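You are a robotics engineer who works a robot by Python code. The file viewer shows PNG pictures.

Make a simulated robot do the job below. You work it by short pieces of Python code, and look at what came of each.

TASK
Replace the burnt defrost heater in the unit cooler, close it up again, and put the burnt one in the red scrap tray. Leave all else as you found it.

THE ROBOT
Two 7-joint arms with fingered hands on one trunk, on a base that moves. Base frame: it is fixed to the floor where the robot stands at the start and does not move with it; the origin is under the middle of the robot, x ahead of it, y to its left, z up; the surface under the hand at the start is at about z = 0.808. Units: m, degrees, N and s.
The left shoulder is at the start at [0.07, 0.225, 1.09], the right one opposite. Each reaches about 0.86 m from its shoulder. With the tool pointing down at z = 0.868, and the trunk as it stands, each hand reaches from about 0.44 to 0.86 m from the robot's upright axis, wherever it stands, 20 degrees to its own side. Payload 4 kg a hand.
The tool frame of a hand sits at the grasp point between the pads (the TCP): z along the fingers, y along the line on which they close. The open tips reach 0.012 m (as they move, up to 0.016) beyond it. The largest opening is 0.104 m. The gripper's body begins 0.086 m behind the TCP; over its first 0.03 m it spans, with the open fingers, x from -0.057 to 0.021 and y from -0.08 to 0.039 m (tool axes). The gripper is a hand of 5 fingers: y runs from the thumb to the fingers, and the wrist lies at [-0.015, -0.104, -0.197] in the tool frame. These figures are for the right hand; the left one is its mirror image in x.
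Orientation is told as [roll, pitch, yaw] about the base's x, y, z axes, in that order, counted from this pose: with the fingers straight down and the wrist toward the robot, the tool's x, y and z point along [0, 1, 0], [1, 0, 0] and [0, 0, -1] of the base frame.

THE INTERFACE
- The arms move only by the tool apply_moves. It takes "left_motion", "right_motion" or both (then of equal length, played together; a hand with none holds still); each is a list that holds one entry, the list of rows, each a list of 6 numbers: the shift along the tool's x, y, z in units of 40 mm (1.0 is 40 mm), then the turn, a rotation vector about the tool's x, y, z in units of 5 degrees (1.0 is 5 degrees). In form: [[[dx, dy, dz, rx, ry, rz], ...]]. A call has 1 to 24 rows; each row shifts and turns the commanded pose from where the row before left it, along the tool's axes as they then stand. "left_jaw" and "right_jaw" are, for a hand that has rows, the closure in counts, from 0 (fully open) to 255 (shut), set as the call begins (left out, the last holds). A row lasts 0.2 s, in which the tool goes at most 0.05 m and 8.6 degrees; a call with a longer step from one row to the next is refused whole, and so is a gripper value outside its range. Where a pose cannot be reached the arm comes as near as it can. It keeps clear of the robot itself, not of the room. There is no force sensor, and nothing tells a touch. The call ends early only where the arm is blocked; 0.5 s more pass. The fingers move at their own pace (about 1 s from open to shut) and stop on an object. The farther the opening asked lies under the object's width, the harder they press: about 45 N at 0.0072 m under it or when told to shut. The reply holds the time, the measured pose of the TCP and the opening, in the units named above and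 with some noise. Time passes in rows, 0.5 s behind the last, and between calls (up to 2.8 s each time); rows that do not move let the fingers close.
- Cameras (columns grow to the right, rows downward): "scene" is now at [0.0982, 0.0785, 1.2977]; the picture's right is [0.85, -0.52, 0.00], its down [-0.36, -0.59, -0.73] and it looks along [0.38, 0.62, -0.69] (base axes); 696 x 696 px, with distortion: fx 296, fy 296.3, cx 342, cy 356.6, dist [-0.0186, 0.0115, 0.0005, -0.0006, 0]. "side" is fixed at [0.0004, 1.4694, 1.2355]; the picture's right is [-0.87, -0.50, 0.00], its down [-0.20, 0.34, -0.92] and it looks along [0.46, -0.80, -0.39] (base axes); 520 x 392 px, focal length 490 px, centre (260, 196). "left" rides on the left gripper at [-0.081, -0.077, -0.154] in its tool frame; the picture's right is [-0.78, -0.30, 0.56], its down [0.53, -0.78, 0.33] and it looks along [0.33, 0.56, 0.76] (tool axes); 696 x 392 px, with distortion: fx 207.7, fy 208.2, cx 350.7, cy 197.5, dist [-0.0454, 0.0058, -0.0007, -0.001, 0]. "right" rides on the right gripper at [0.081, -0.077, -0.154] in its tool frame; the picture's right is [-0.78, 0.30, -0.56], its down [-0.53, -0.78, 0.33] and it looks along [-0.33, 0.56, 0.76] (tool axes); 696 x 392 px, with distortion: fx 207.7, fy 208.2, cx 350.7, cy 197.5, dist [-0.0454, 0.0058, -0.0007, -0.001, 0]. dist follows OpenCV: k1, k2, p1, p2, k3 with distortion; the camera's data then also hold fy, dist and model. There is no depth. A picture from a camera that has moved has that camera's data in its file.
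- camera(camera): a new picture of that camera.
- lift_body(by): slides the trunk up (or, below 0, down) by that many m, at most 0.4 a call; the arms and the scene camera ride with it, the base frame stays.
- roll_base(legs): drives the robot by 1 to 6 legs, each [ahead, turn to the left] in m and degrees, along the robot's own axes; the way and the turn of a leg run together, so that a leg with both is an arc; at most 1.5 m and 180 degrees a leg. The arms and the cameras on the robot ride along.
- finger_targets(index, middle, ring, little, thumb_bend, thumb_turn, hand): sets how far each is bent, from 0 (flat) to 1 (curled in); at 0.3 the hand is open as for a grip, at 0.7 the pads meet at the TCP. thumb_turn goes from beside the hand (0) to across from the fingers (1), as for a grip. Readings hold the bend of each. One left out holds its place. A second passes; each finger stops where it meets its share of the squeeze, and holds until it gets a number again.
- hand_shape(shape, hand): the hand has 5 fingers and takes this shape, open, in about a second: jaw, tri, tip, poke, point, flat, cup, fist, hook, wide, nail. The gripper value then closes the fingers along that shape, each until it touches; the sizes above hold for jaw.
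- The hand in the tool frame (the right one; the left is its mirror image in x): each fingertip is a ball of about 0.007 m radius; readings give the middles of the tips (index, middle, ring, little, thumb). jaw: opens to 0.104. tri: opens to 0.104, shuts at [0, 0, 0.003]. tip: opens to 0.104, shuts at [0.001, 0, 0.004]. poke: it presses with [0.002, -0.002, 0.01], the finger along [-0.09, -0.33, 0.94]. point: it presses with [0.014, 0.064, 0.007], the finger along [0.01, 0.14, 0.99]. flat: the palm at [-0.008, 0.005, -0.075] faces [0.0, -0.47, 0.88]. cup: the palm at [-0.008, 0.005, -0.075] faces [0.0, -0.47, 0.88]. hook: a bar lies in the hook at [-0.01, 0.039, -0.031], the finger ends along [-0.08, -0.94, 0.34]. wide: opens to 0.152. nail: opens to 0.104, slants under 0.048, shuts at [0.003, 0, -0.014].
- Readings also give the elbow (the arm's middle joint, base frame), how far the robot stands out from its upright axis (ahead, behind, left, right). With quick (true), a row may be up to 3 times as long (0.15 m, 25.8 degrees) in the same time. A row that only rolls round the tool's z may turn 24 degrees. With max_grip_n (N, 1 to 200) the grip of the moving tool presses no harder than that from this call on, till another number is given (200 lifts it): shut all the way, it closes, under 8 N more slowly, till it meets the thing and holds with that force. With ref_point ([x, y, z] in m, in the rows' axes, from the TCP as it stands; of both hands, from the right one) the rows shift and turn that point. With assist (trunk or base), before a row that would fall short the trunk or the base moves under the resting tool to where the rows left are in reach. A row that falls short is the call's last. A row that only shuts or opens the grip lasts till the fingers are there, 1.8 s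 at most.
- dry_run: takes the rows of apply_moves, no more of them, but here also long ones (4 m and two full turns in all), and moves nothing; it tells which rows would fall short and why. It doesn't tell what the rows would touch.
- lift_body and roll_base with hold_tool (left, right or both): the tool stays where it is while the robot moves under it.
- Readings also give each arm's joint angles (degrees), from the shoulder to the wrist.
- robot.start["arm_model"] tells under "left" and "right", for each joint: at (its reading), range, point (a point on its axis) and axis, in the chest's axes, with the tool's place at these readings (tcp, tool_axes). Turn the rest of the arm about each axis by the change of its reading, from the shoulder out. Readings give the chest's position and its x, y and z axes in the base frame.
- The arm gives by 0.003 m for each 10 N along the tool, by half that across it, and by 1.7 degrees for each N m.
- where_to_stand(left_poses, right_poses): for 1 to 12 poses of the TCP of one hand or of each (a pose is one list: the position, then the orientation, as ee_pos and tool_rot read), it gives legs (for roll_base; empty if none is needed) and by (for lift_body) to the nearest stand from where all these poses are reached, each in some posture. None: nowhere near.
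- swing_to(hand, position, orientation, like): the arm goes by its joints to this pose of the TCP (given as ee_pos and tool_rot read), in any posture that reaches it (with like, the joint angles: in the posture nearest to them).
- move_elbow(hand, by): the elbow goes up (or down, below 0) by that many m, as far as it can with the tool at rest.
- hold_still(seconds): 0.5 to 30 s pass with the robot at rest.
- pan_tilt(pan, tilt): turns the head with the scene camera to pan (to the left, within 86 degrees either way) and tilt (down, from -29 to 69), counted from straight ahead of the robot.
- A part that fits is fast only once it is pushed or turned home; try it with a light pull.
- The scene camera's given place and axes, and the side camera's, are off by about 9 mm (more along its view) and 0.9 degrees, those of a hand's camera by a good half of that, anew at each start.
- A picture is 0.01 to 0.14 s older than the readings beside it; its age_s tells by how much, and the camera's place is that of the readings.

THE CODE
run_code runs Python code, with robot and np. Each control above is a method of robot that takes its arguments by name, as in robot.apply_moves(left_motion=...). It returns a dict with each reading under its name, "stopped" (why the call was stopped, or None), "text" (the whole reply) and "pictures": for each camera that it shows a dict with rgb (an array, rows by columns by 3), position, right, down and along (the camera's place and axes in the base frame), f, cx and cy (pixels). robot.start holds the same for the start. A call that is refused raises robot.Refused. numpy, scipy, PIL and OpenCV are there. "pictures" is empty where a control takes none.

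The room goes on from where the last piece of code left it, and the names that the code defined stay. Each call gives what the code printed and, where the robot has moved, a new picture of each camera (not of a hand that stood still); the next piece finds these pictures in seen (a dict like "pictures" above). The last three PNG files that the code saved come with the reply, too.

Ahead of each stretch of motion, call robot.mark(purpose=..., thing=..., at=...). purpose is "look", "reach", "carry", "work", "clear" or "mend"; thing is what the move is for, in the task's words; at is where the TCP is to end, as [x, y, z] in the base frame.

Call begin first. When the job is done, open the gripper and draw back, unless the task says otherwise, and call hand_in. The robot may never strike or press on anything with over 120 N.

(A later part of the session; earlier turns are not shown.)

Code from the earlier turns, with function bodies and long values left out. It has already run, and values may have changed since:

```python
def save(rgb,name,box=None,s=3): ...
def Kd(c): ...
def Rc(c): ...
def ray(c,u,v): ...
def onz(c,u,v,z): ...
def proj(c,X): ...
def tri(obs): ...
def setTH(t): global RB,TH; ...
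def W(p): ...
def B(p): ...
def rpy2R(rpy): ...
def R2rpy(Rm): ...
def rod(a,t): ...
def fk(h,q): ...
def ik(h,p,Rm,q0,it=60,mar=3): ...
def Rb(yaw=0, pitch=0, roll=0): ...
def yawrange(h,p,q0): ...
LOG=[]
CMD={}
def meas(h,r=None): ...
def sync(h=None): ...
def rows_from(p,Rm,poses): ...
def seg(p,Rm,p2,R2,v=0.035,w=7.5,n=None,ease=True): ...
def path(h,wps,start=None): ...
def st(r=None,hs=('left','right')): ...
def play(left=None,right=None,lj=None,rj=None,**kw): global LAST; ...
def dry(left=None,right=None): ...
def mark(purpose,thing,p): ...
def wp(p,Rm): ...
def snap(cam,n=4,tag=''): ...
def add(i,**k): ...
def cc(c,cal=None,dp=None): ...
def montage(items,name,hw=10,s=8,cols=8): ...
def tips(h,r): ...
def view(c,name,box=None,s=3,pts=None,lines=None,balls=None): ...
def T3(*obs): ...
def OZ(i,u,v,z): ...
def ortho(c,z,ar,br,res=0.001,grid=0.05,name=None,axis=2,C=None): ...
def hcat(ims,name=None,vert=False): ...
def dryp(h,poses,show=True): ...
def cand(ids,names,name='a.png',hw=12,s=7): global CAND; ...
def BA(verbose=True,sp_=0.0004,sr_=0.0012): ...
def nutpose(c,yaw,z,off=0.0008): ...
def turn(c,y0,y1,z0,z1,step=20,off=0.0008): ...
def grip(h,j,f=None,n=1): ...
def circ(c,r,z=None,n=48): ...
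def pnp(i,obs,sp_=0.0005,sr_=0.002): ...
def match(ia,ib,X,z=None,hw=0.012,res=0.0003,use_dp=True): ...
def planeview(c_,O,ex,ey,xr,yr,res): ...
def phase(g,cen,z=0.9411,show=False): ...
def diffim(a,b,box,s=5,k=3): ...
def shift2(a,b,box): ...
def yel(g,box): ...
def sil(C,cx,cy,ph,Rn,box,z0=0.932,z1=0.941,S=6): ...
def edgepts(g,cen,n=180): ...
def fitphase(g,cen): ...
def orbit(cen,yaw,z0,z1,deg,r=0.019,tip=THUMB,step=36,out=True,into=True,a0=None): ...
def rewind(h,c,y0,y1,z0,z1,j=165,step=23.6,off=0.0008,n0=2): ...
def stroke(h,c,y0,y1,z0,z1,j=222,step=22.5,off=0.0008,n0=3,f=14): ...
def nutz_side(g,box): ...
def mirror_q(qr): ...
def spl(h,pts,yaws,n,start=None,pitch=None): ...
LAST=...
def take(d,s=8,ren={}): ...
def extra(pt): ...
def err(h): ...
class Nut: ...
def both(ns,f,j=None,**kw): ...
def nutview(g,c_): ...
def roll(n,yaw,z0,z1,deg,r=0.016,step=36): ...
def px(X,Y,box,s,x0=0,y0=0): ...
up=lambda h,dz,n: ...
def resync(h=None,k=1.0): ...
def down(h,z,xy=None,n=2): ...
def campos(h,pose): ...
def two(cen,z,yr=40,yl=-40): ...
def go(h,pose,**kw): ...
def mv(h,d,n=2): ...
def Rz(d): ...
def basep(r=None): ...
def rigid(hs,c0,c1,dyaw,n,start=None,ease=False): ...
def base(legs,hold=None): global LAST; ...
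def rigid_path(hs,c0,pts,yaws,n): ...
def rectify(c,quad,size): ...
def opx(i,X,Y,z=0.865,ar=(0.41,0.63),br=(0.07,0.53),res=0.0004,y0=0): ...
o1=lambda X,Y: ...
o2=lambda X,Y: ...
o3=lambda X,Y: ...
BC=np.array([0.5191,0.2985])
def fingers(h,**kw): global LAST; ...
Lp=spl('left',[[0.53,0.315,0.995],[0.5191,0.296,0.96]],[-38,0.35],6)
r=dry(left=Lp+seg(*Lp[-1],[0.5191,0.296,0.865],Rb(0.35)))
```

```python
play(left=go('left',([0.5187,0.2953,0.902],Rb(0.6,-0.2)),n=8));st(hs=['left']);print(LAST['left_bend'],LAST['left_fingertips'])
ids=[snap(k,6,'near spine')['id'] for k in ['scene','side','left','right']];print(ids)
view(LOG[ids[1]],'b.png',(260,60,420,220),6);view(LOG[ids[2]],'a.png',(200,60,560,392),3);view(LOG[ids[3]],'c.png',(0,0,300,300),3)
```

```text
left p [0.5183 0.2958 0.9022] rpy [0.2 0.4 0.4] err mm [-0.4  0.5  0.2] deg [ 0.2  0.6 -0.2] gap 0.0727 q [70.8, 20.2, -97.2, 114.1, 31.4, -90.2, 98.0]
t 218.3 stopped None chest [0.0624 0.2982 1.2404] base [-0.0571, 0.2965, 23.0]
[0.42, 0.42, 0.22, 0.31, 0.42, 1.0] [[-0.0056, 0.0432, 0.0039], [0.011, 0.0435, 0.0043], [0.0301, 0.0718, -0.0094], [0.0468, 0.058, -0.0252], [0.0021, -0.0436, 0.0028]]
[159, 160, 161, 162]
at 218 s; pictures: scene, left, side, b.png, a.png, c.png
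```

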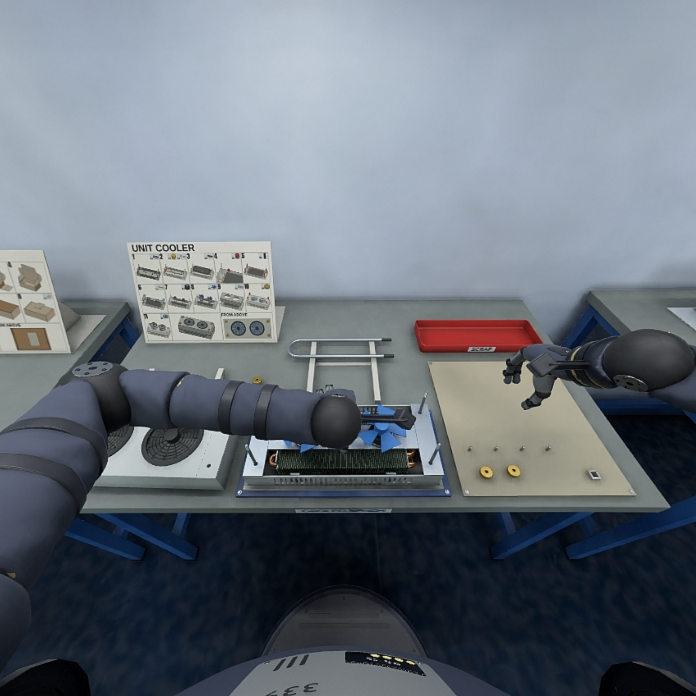

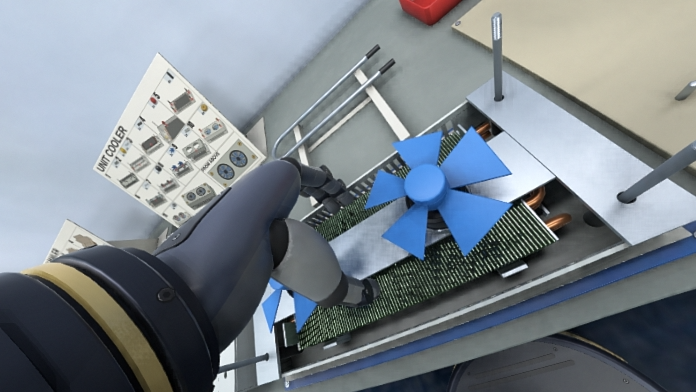

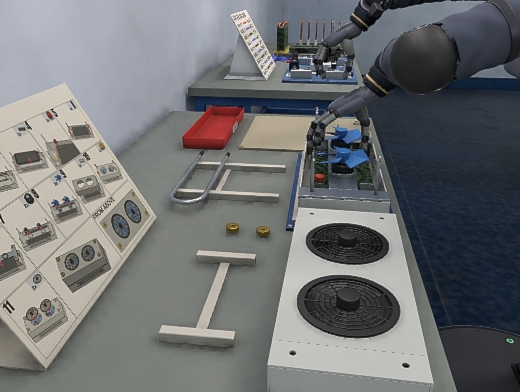

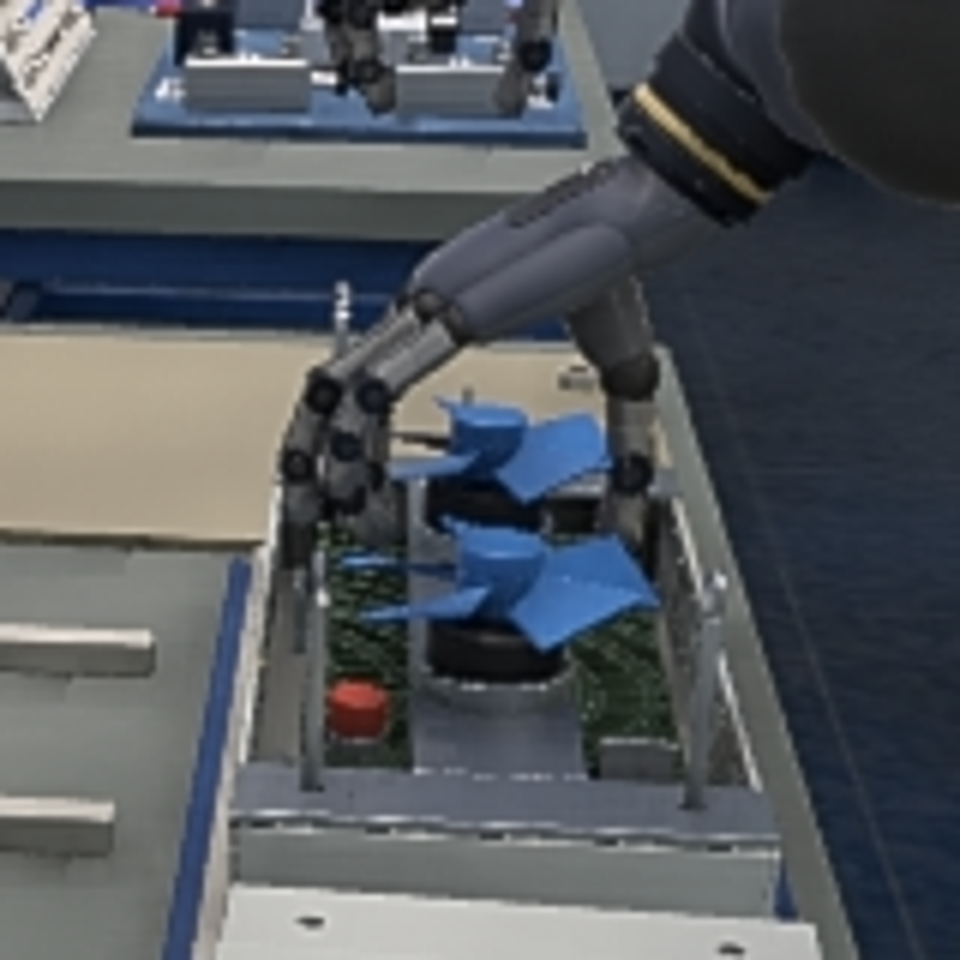

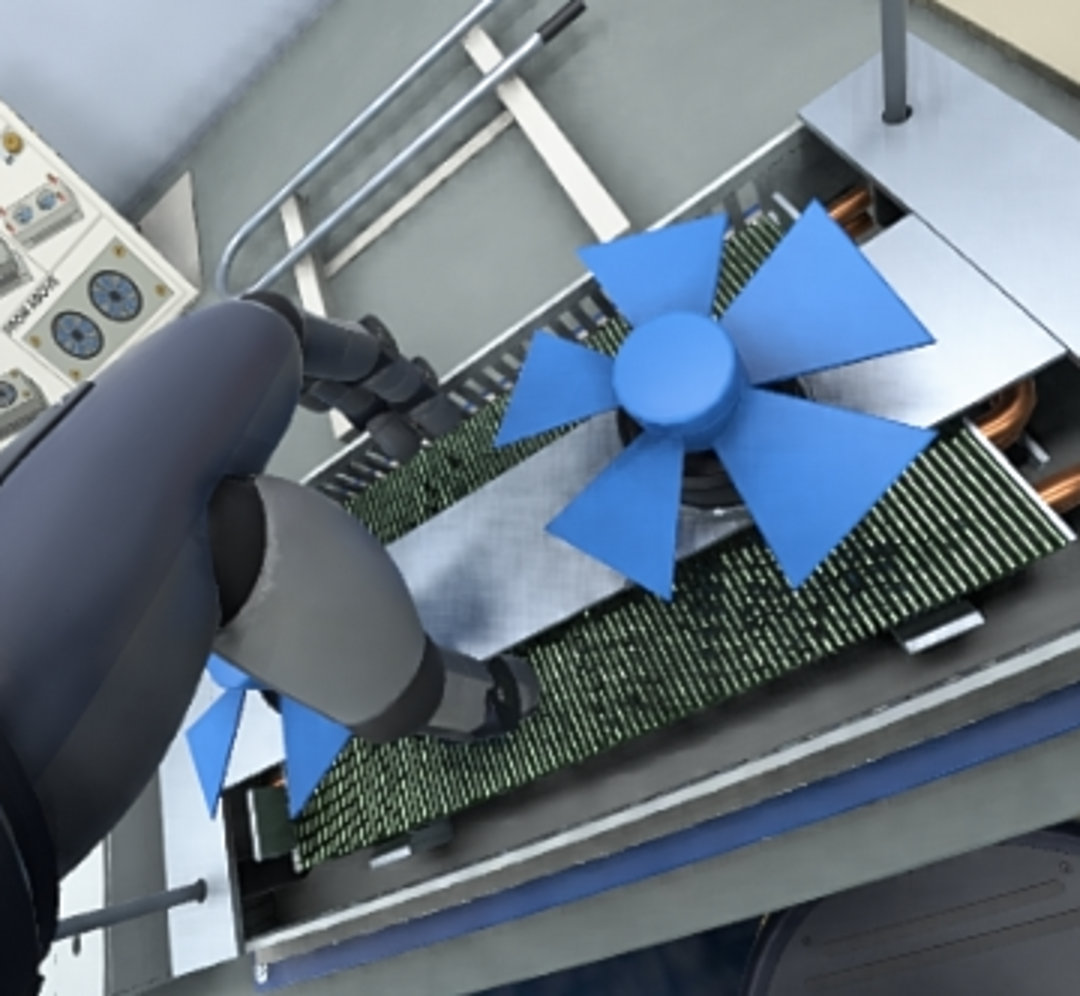

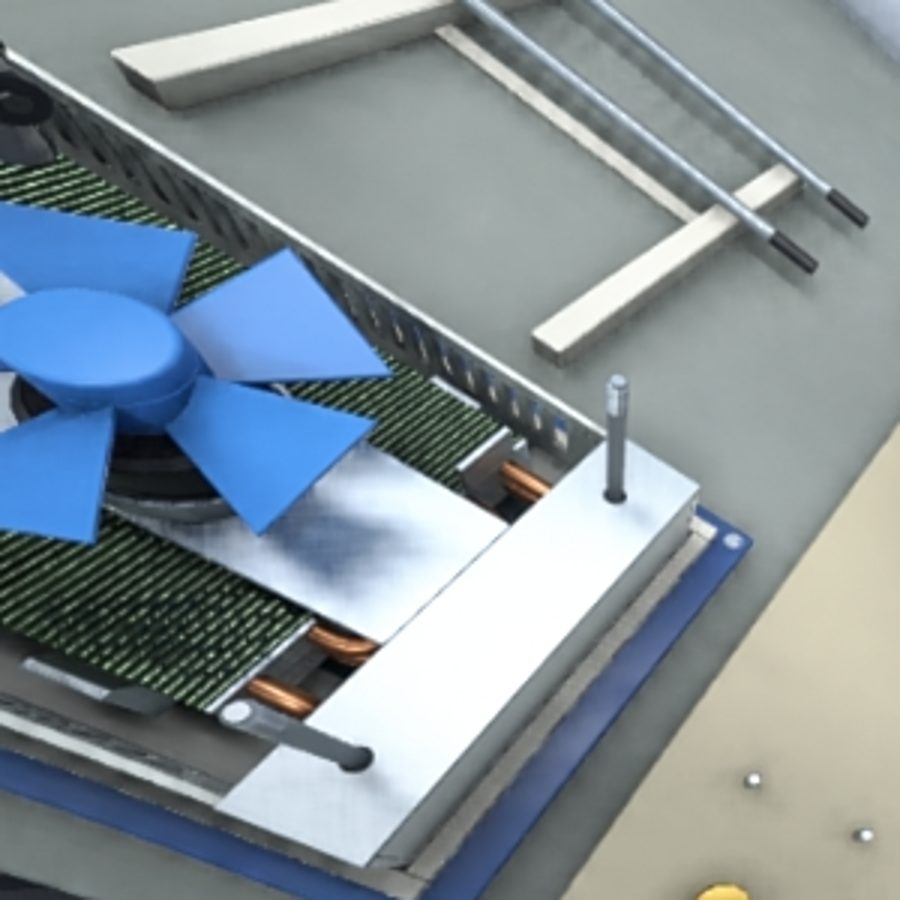

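```python
play(left=down('left',0.8646,n=3));st(hs=['left']);print(LAST['left_bend'],LAST['left_fingertips'])
g0=[snap(k,6,'at spine open')['id'] for k in ['scene','side','left','right']];print(g0)
fingers('left',index=0.55,middle=0.55,thumb_bend=0.55);st(hs=['left'])
ids=[snap(k,6,'spine gripped')['id'] for k in ['scene','side','left','right']];print(ids)
view(LOG[ids[1]],'b.png',(260,90,420,220),6);hcat([view(LOG[i],None,(250,150,450,350),4) for i in (g0[2],ids[2])],'a.png')
```

```text
left p [0.5186 0.2955 0.8669] rpy [0.2 0.4 0.3] err mm [-0.1  0.2  2.3] deg [ 0.2  0.6 -0.3] gap 0.0726 q [67.9, 19.8, -100.2, 111.0, 27.4, -86.8, 99.2]
t 219.6 stopped None chest [0.0604 0.2987 1.2402] base [-0.0571, 0.2965, 23.0]
[0.42, 0.42, 0.11, 0.16, 0.49, 0.99] [[-0.0056, 0.0432, 0.0039], [0.011, 0.0435, 0.0043], [0.0307, 0.085, -0.0144], [0.0498, 0.0684, -0.0291], [0.0021, -0.0436, 0.0028]]
[163, 164, 165, 166]
left bend [0.49, 0.49, 0.05, 0.05, 0.56, 0.97] tips [[-0.0062, 0.0337, 0.004], [0.0116, 0.0339, 0.0049], [0.0322, 0.0921, -0.0179], [0.0515, 0.0731, -0.0317], [-0.0046, -0.032, 0.0057]] gap 0.0509 fingers
left p [0.5189 0.2957 0.8671] rpy [ 0.4  0.1 -0. ] err mm [0.2 0.4 2.5] deg [ 0.4  0.3 -0.6] gap 0.0509 q [68.0, 19.8, -100.3, 111.0, 27.2, -86.7, 99.0]
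t 220.9 stopped None chest [0.0604 0.299  1.2401] base [-0.0571, 0.2965, 23.0]
[167, 168, 169, 170]
at 221 s; pictures: scene, left, side, b.png, a.png
```

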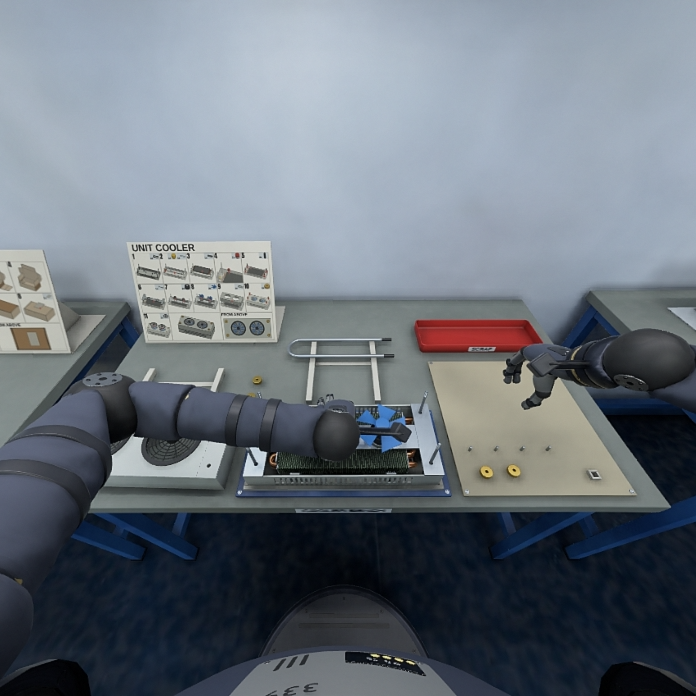

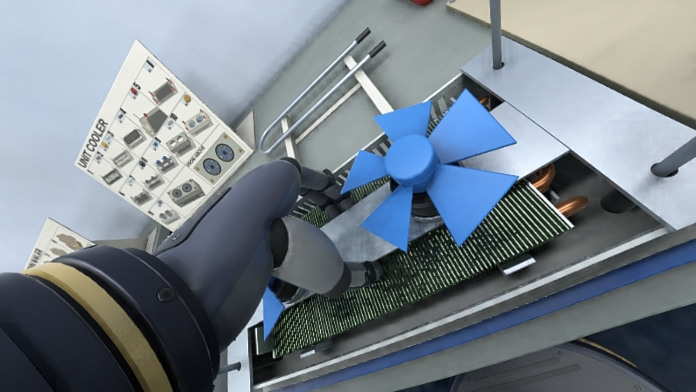

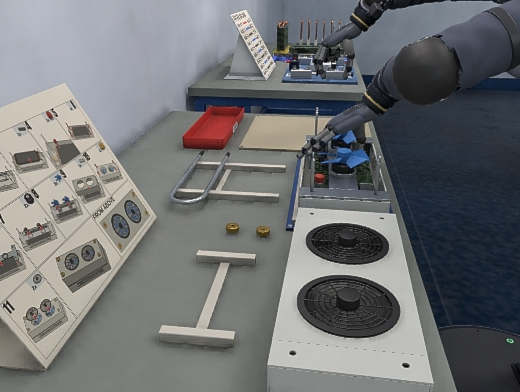

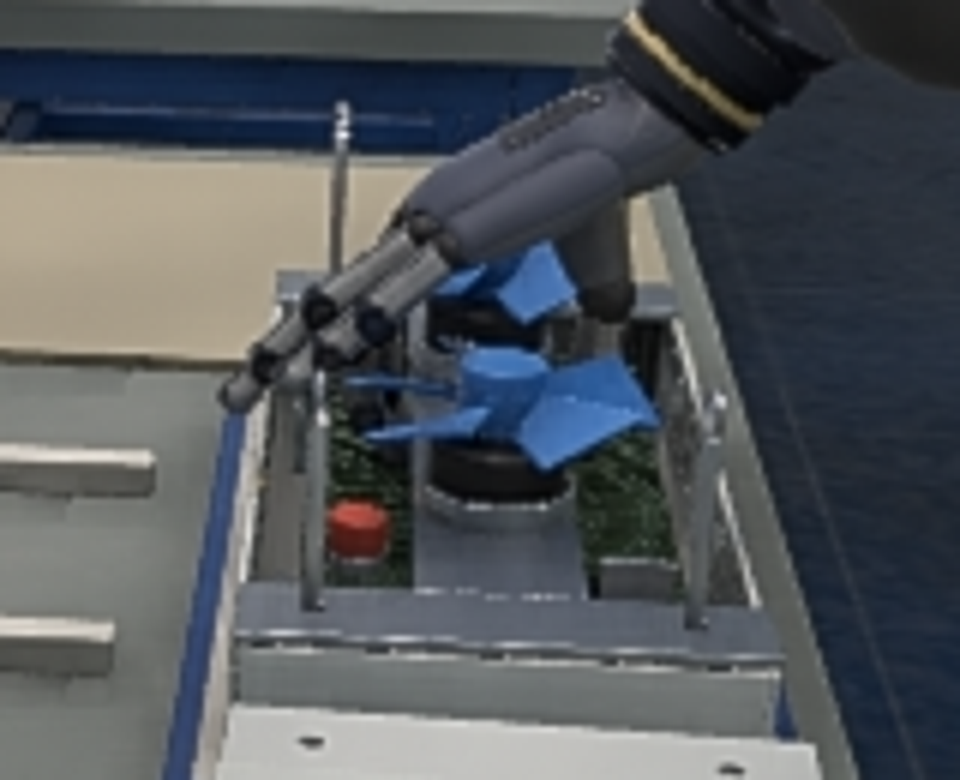

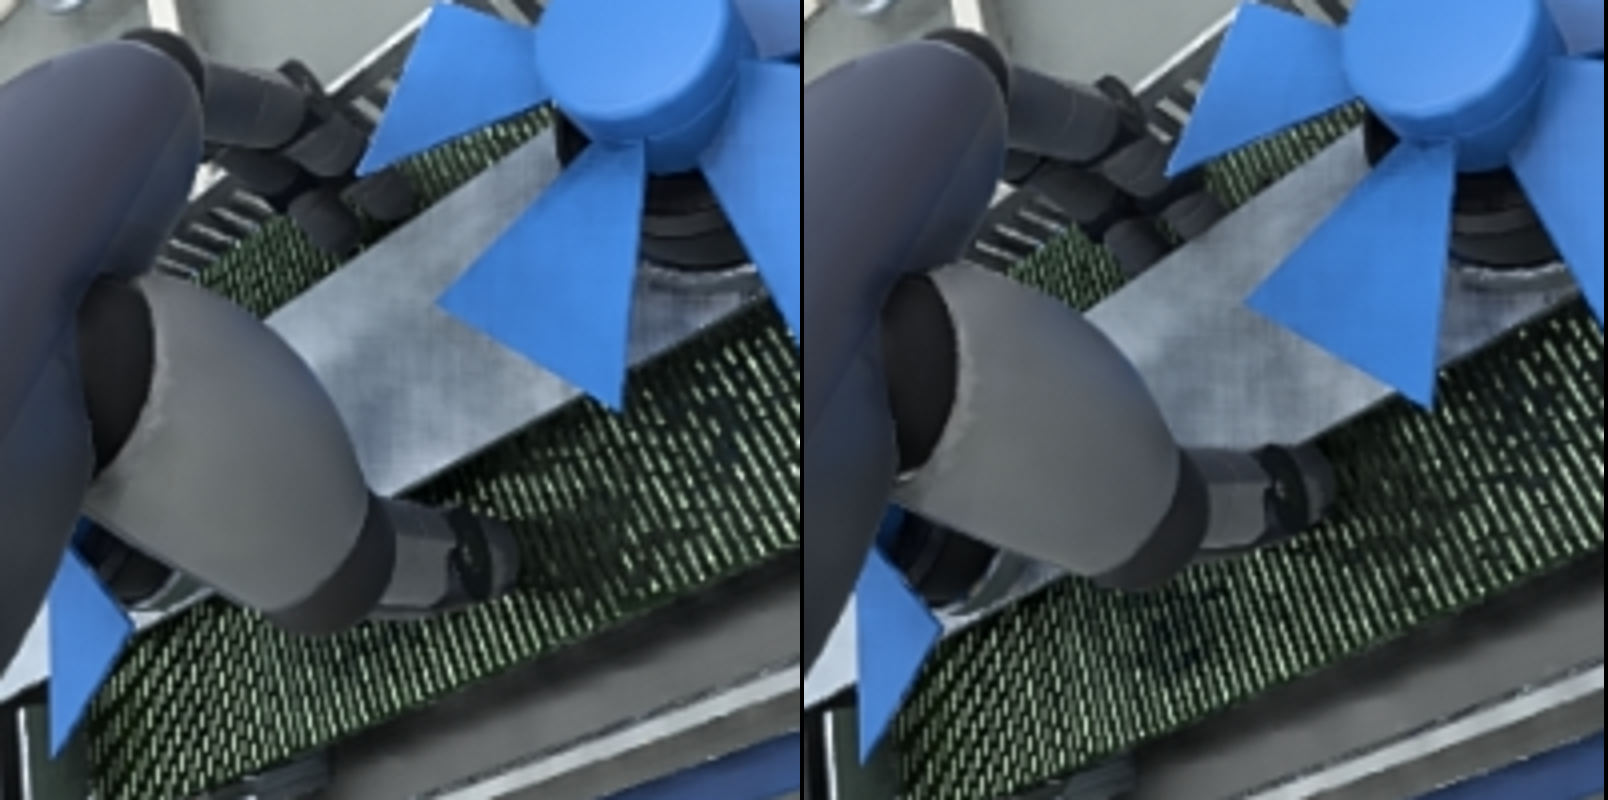

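```python
mark('carry','motor bracket',[0.713,0.762,0.817])
play(left=up('left',0.0125,3));st(hs=['left']);print(LAST['left_bend'],LAST['left_fingertips'])
ids=[snap(k,6,'bracket +10')['id'] for k in ['scene','side','left','right']];print(ids)
hcat([view(LOG[i],None,(280,100,410,220),6) for i in (168,ids[1])],'b.png');hcat([view(LOG[i],None,(200,0,696,392),1.6) for i in (169,ids[2])],'a.png')
hcat([view(LOG[i],None,(220,370,470,510),4) for i in (167,ids[0])],'c.png',vert=True)
```

```text
left p [0.5198 0.2955 0.8778] rpy [0.1 0.3 0.3] err mm [1.1 0.2 0.7] deg [ 0.1  0.5 -0.3] gap 0.0364 q [68.8, 19.9, -99.1, 112.1, 28.6, -88.0, 98.6]
t 222.0 stopped None chest [0.0612 0.297  1.2403] base [-0.0571, 0.2965, 23.0]
[0.57, 0.52, 0.05, 0.01, 0.56, 0.97] [[-0.0065, 0.025, 0.0043], [0.0105, 0.0294, 0.0044], [0.0322, 0.0921, -0.0179], [0.0526, 0.075, -0.0346], [-0.0052, -0.0261, 0.0026]]
[171, 172, 173, 174]
at 222 s; pictures: scene, left, side, b.png, a.png, c.png
```

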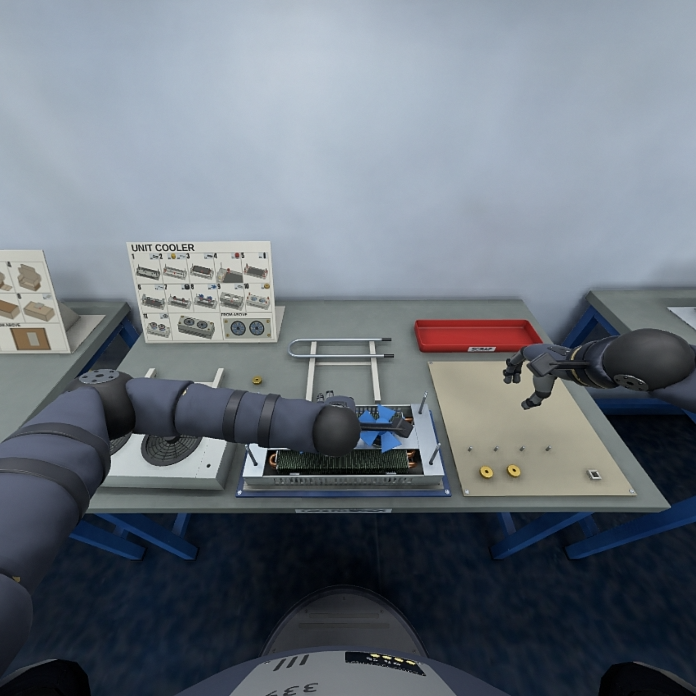

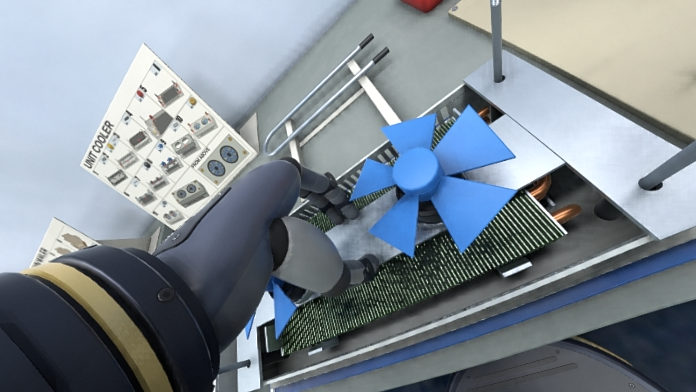

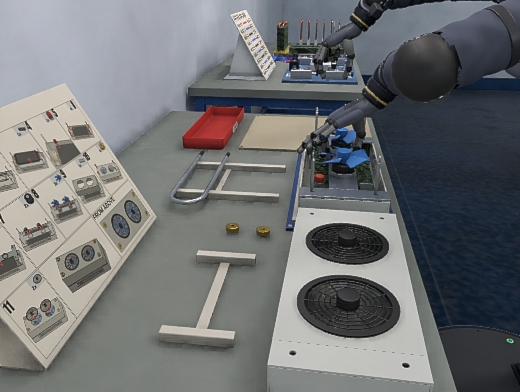

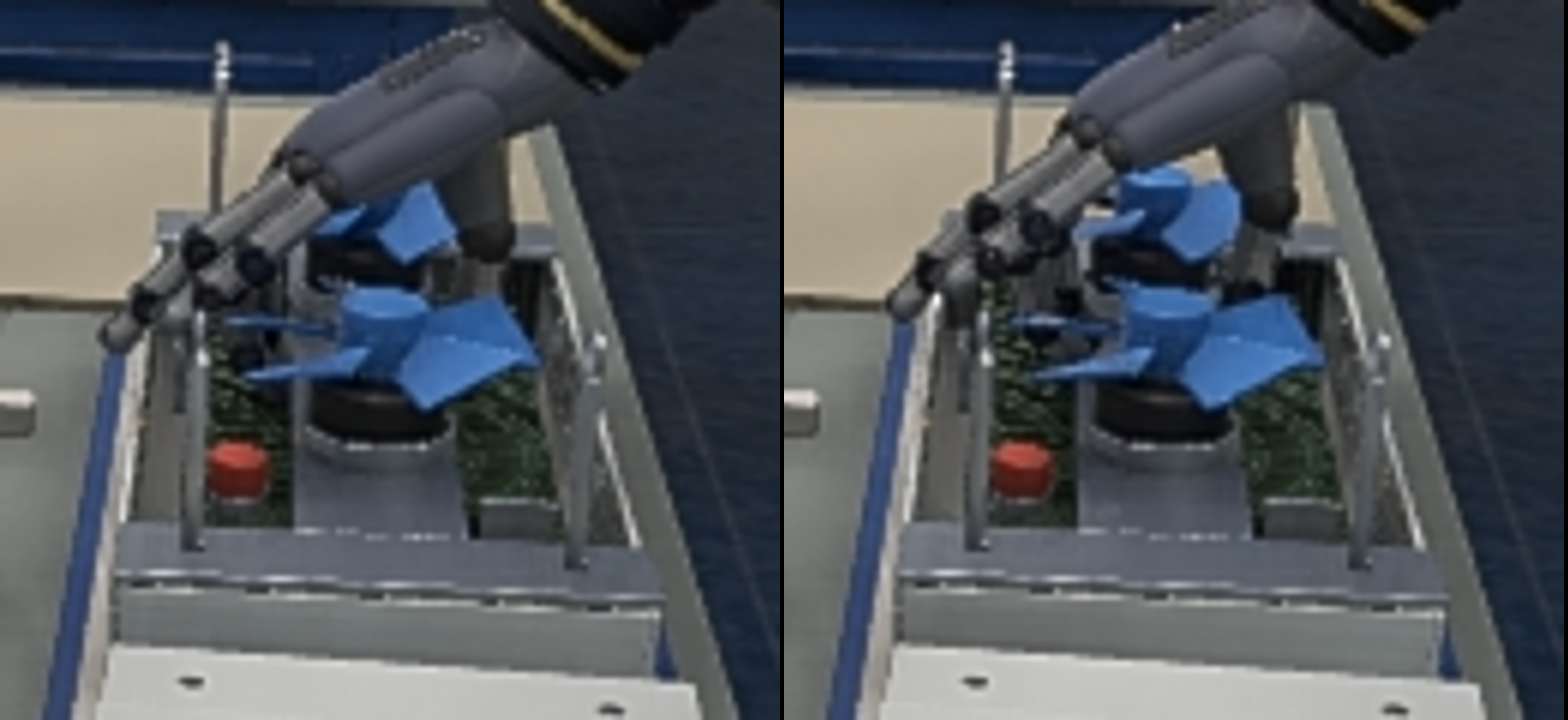

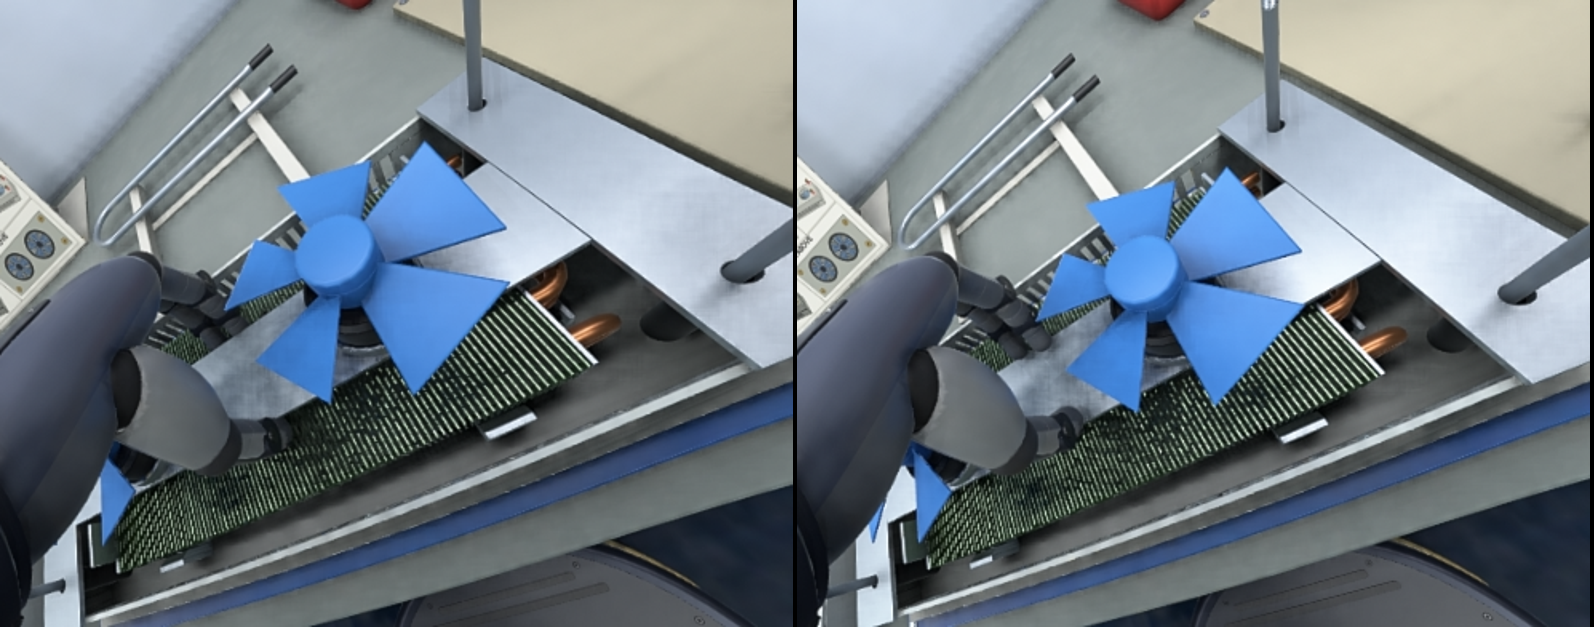

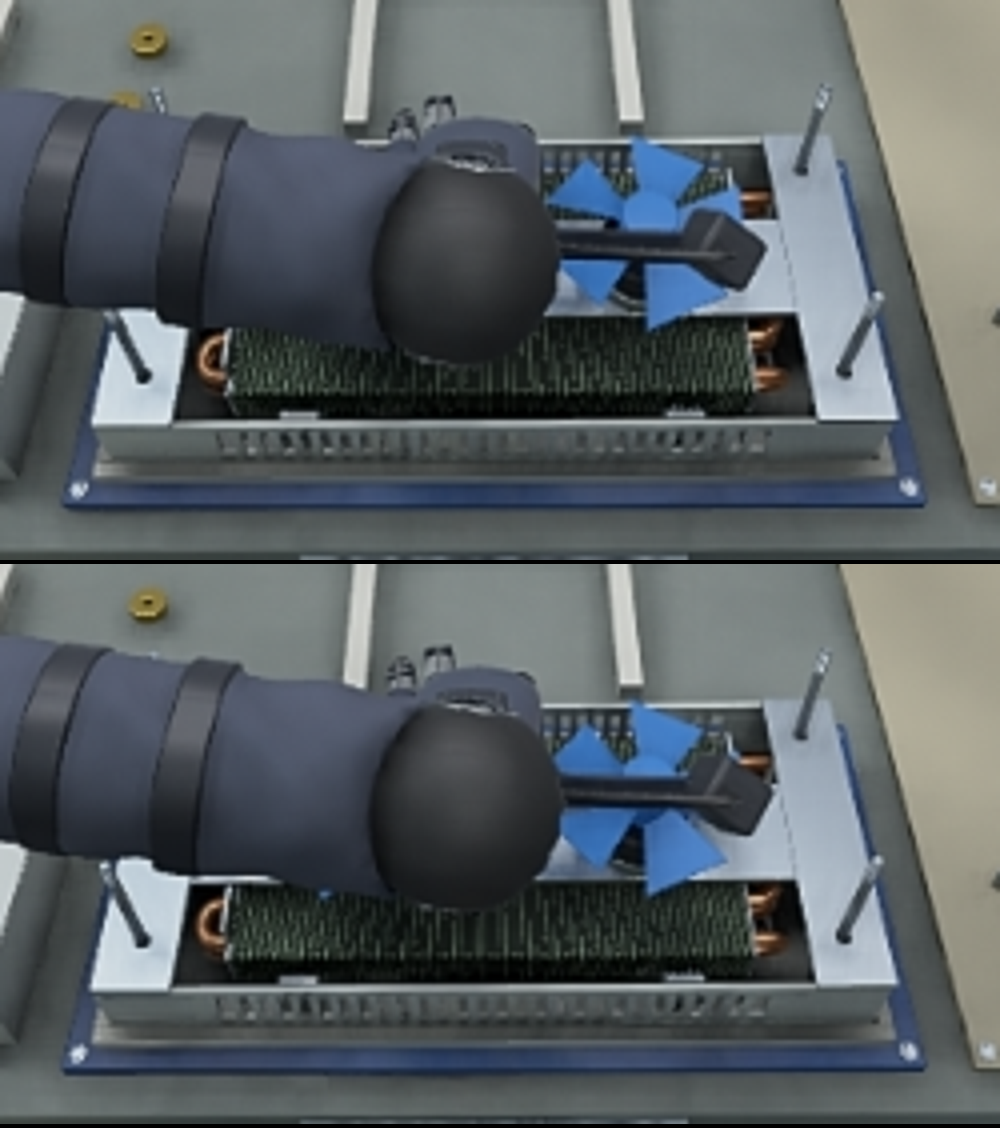

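```python
HL=np.array([0.5182,0.3785]);HR=np.array([0.5186,0.2185])
mark('mend','motor bracket',[*HL,0.9185])
p=CMD['left'][0]
Lp1=seg(*CMD['left'],p+[0,0.002,0.085],Rb(-5),n=4)
Rall=spl('right',[[0.53,0.10,1.0],[0.52,0.195,0.985],[*HR,0.955],[*HR,0.935]],[2,20,30,30],12)
play(left=Lp1,right=Rall[:4])
Lp2=spl('left',[[0.5185,0.345,0.972],[*HL,0.96],[*HL,0.935]],[-5,-30,-40,-40],8)
Lp2[-1]=(np.r_[HL,0.945],Lp2[-1][1]);Lp2[-2]=(np.r_[HL,0.953],Lp2[-2][1])
Rall[-1]=(np.r_[HR,0.945],Rall[-1][1]);Rall[-2]=(np.r_[HR,0.96],Rall[-2][1])
r=dry(left=Lp2,right=Rall[4:])
if 'every row' in r['text']:
    play(left=Lp2,right=Rall[4:],lj=150,rj=150);st();print(LAST['left_shape'],LAST['left_bend'],LAST['left_fingertips'])
    ids=[snap(k,6,'over hubs')['id'] for k in ['scene','side','left','right']];print(ids)
    view(LOG[ids[1]],'b.png',(270,70,420,220),6);hcat([view(LOG[ids[2]],None,s=1.7),view(LOG[ids[3]],None,s=1.7)],'c.png',vert=True)
```

```text
every row is in reach
left fingertips at the last pose, as now bent (base frame): [[0.35, 0.538, 0.942], [0.359, 0.553, 0.942], [0.428, 0.553, 0.964], [0.418, 0.577, 0.98], [0.303, 0.554, 0.943]]
right fingertips at the last pose, as now bent (base frame): [[0.404, 0.433, 0.942], [0.419, 0.422, 0.943], [0.41, 0.384, 1.002], [0.418, 0.376, 1.008], [0.376, 0.381, 0.943]]
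Traceback (most recent call last):
  File "code96", line 12, in <module>
    play(left=Lp2,right=Rall[4:],lj=150,rj=150);st();print(LAST['left_shape'],LAST['left_bend'],LAST['left_fingertips'])
    ~~~~^^^^^^^^^^^^^^^^^^^^^^^^^^^^^^^^^^^^^^^
  File "code6", line 49, in play
    LAST=robot.apply_moves(**a)
Refused: row 1 steps farther than a row can; nothing moved
at 223 s; pictures: scene, right, left, side
```

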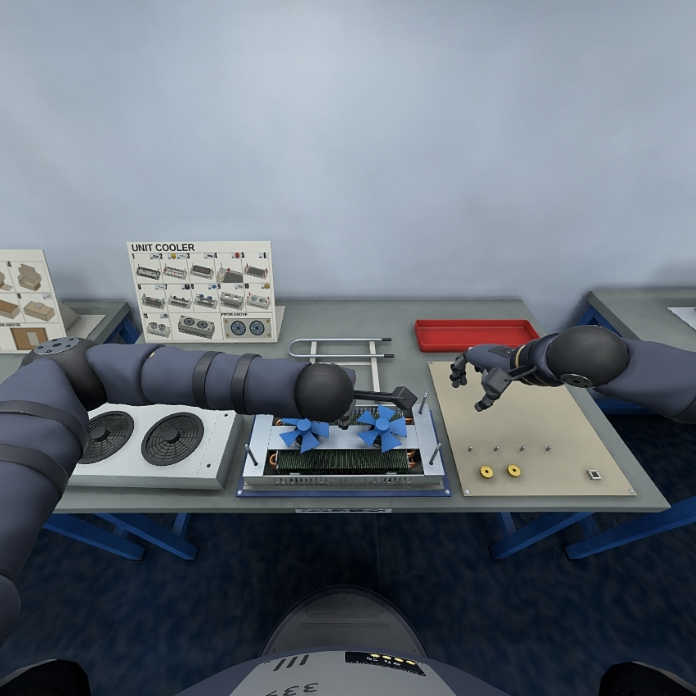

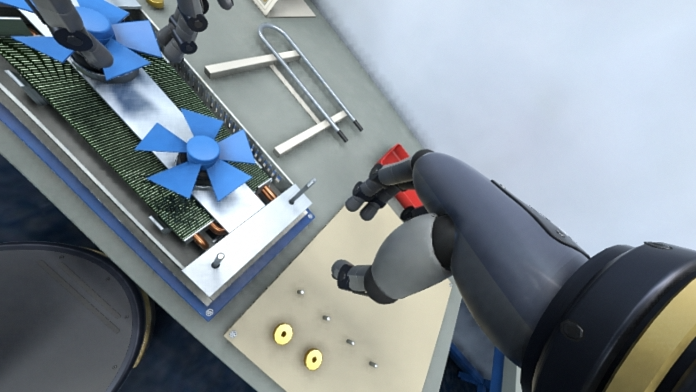

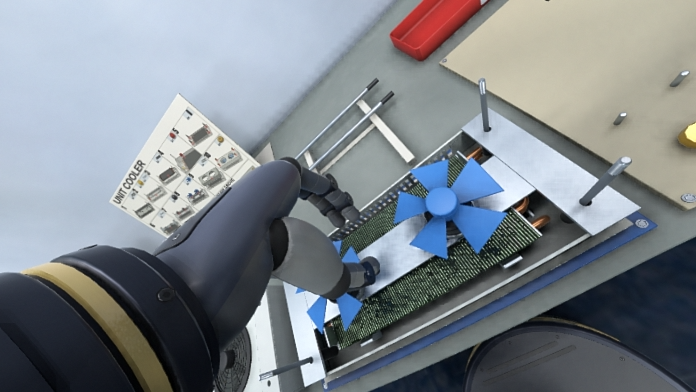

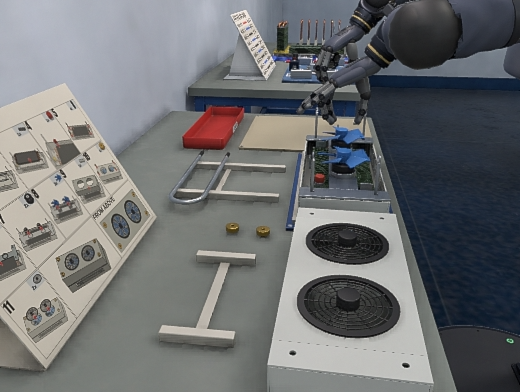

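```python
Lp2=spl('left',[[0.5185,0.345,0.972],[*HL,0.962],[*HL,0.945]],[-5,-24,-40,-40],9)
y0=R2rpy(CMD['right'][1])[2]
Rp2=spl('right',[[0.525,0.13,0.995],[0.52,0.195,0.982],[*HR,0.962],[*HR,0.945]],[y0,26,30,30],9)
r=dry(left=Lp2,right=Rp2)
if 'every row' in r['text']:
    play(left=Lp2,right=Rp2,lj=150,rj=150);st();print(LAST['left_shape'],LAST['left_bend'],LAST['left_fingertips'])
    ids=[snap(k,6,'over hubs')['id'] for k in ['scene','side','left','right']];print(ids)
    view(LOG[ids[1]],'b.png',(270,70,420,220),6);hcat([view(LOG[ids[2]],None,s=1.7),view(LOG[ids[3]],None,s=1.7)],'c.png',vert=True)
```

```text
every row is in reach
left fingertips at the last pose, as now bent (base frame): [[0.35, 0.538, 0.942], [0.359, 0.553, 0.942], [0.428, 0.553, 0.964], [0.418, 0.578, 0.98], [0.303, 0.554, 0.943]]
right fingertips at the last pose, as now bent (base frame): [[0.405, 0.433, 0.942], [0.419, 0.422, 0.943], [0.41, 0.383, 1.002], [0.418, 0.376, 1.008], [0.376, 0.381, 0.943]]
left p [0.5194 0.3776 0.9471] rpy [ -0.2   0.2 -40.1] err mm [ 1.2 -0.9  2.1] deg [-0.   0.3 -0.1] gap 0.043 q [79.4, 47.4, -96.6, 123.6, 49.4, -54.4, 48.0]
right p [0.5208 0.2193 0.946 ] rpy [ 0.   0.  29.6] err mm [2.2 0.8 1. ] deg [ 0.   0.  -0.4] gap 0.0443 q [75.1, 45.1, -92.4, 125.2, -137.5, 64.0, -120.2]
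t 226.1 stopped None chest [0.0594 0.2985 1.2374] base [-0.0571, 0.2965, 23.0]
tri [0.54, 0.53, 0.95, 0.96, 0.54, 1.0] [[-0.0083, 0.028, 0.0048], [0.0092, 0.0288, 0.0037], [0.0253, -0.0069, -0.0549], [0.0366, -0.008, -0.0623], [-0.0003, -0.0287, 0.0029]]
[175, 176, 177, 178]
at 226 s; pictures: scene, right, left, side, b.png, c.png
```

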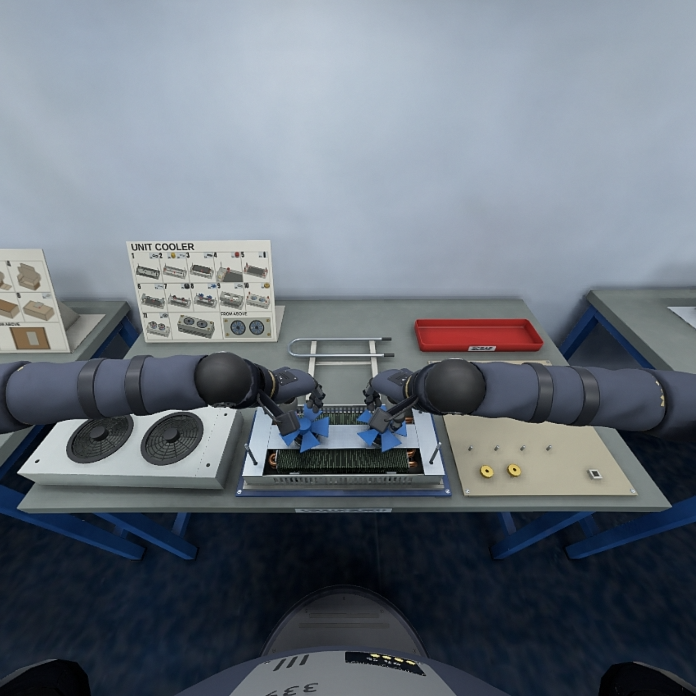

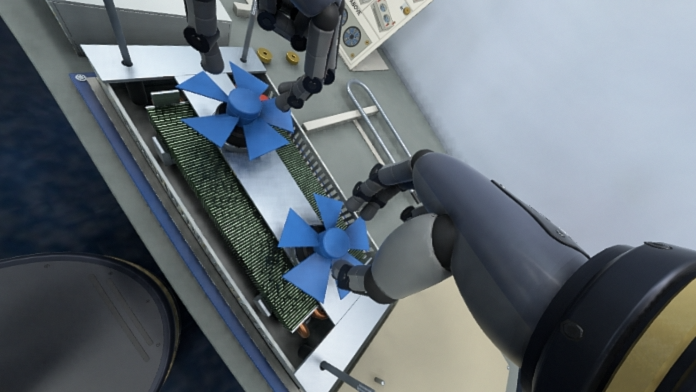

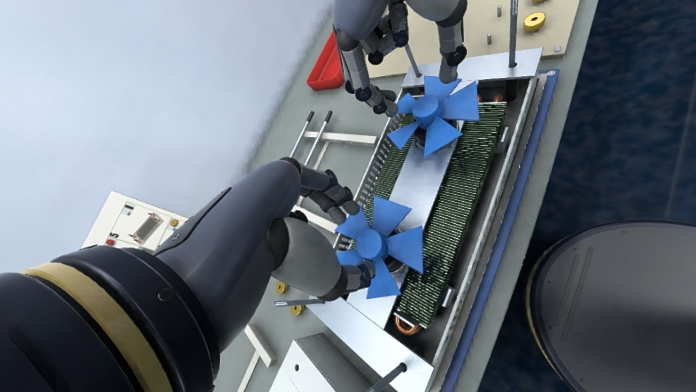

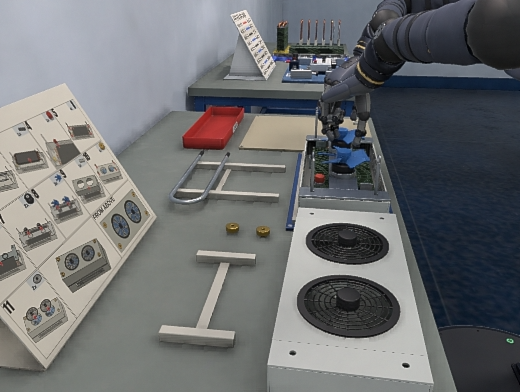

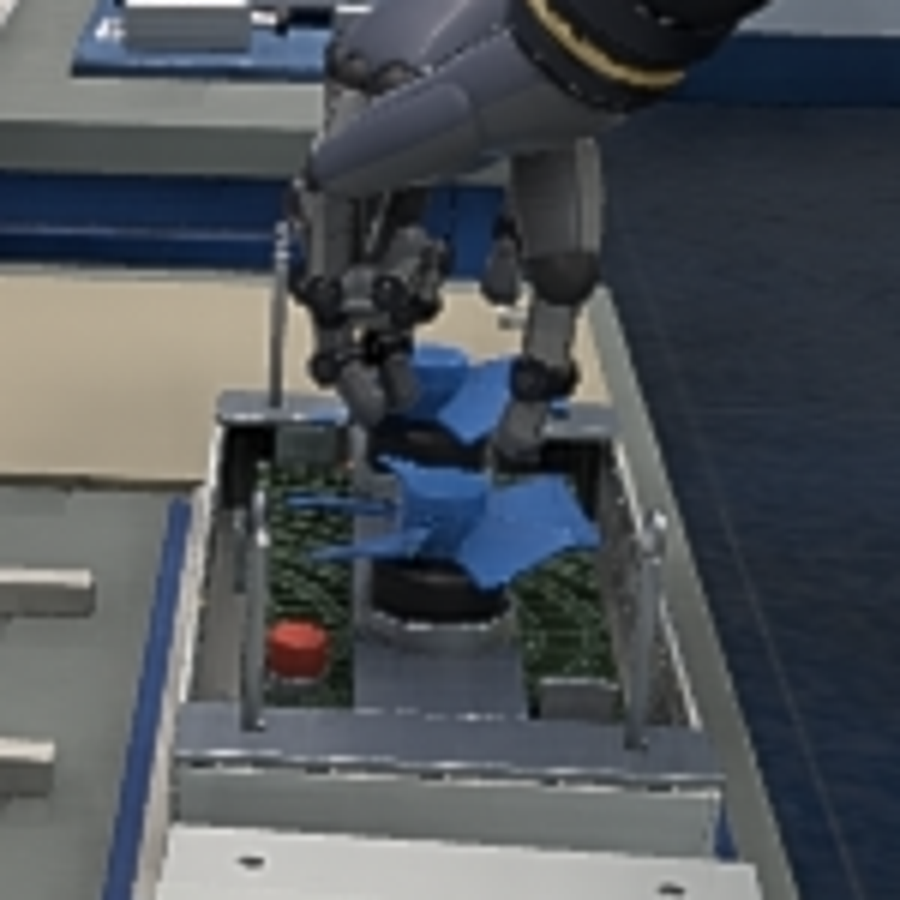

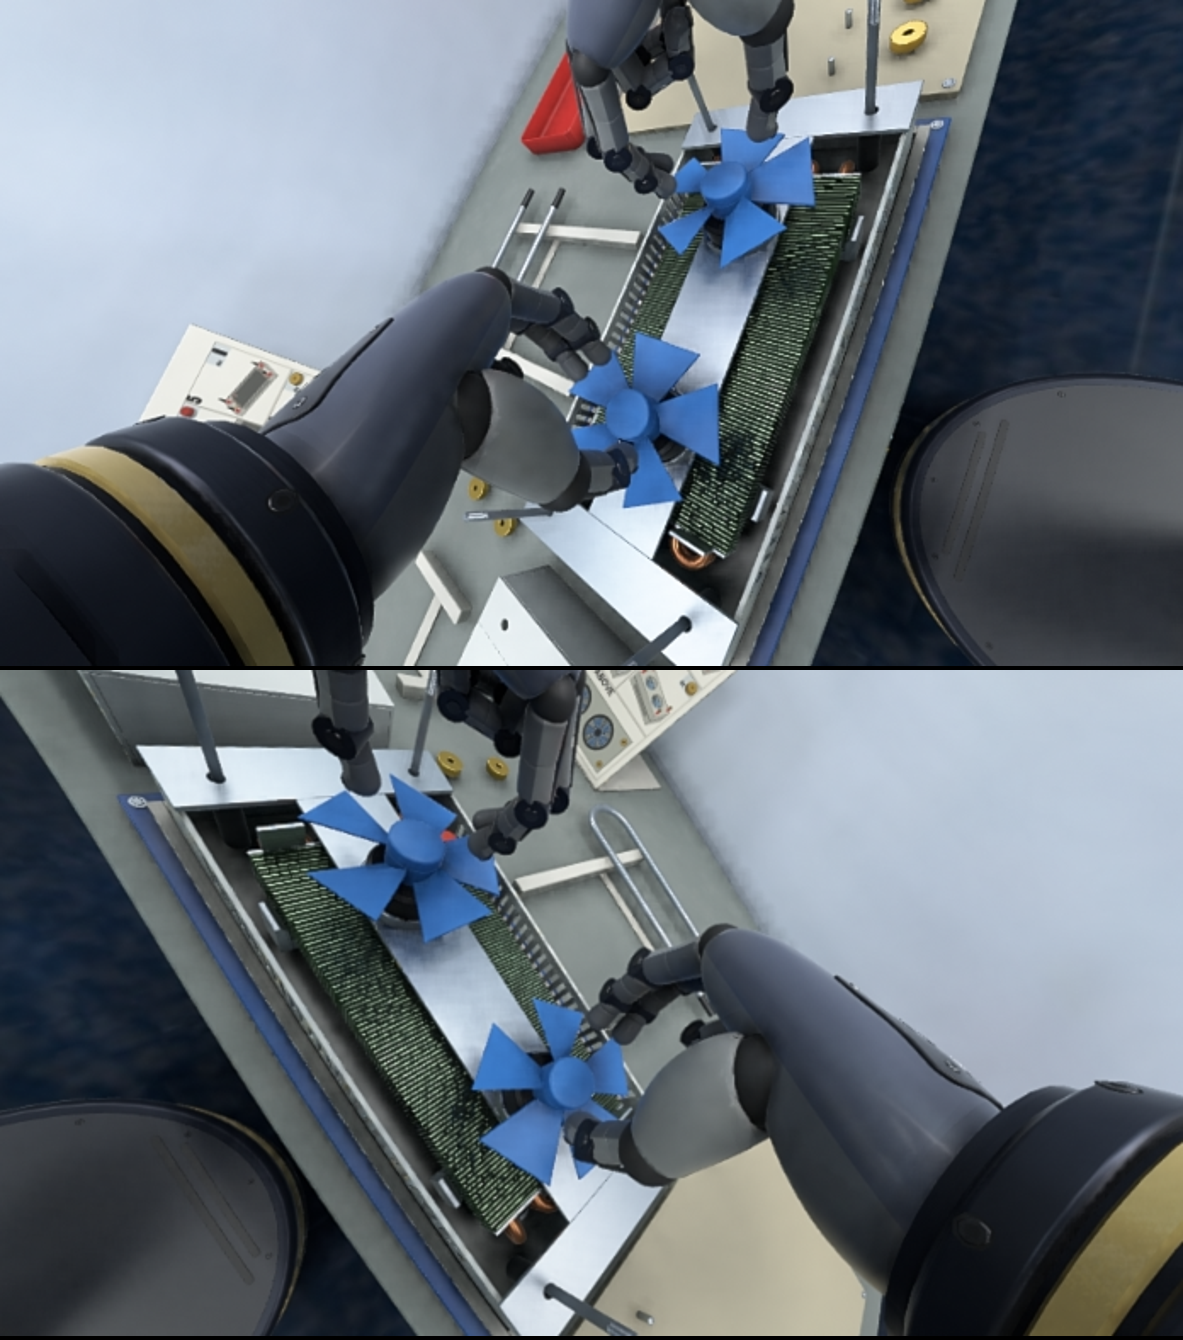

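```python
ims=[]
for i in (177,178):
    for Hc in (HL,HR):
        u,v=proj(cc(LOG[i]),np.array([[*Hc,0.9175]]))[0].round().astype(int)
        ims.append(view(LOG[i],None,(u-35,v-30,u+35,v+40),8,lines=[circ(Hc,0.015,0.9175)],pts=np.array([[*Hc,0.9175]])))
hcat([hcat(ims[:2]),hcat(ims[2:])],'a.png',vert=True)
```

```text
at 226 s; pictures: a.png
```

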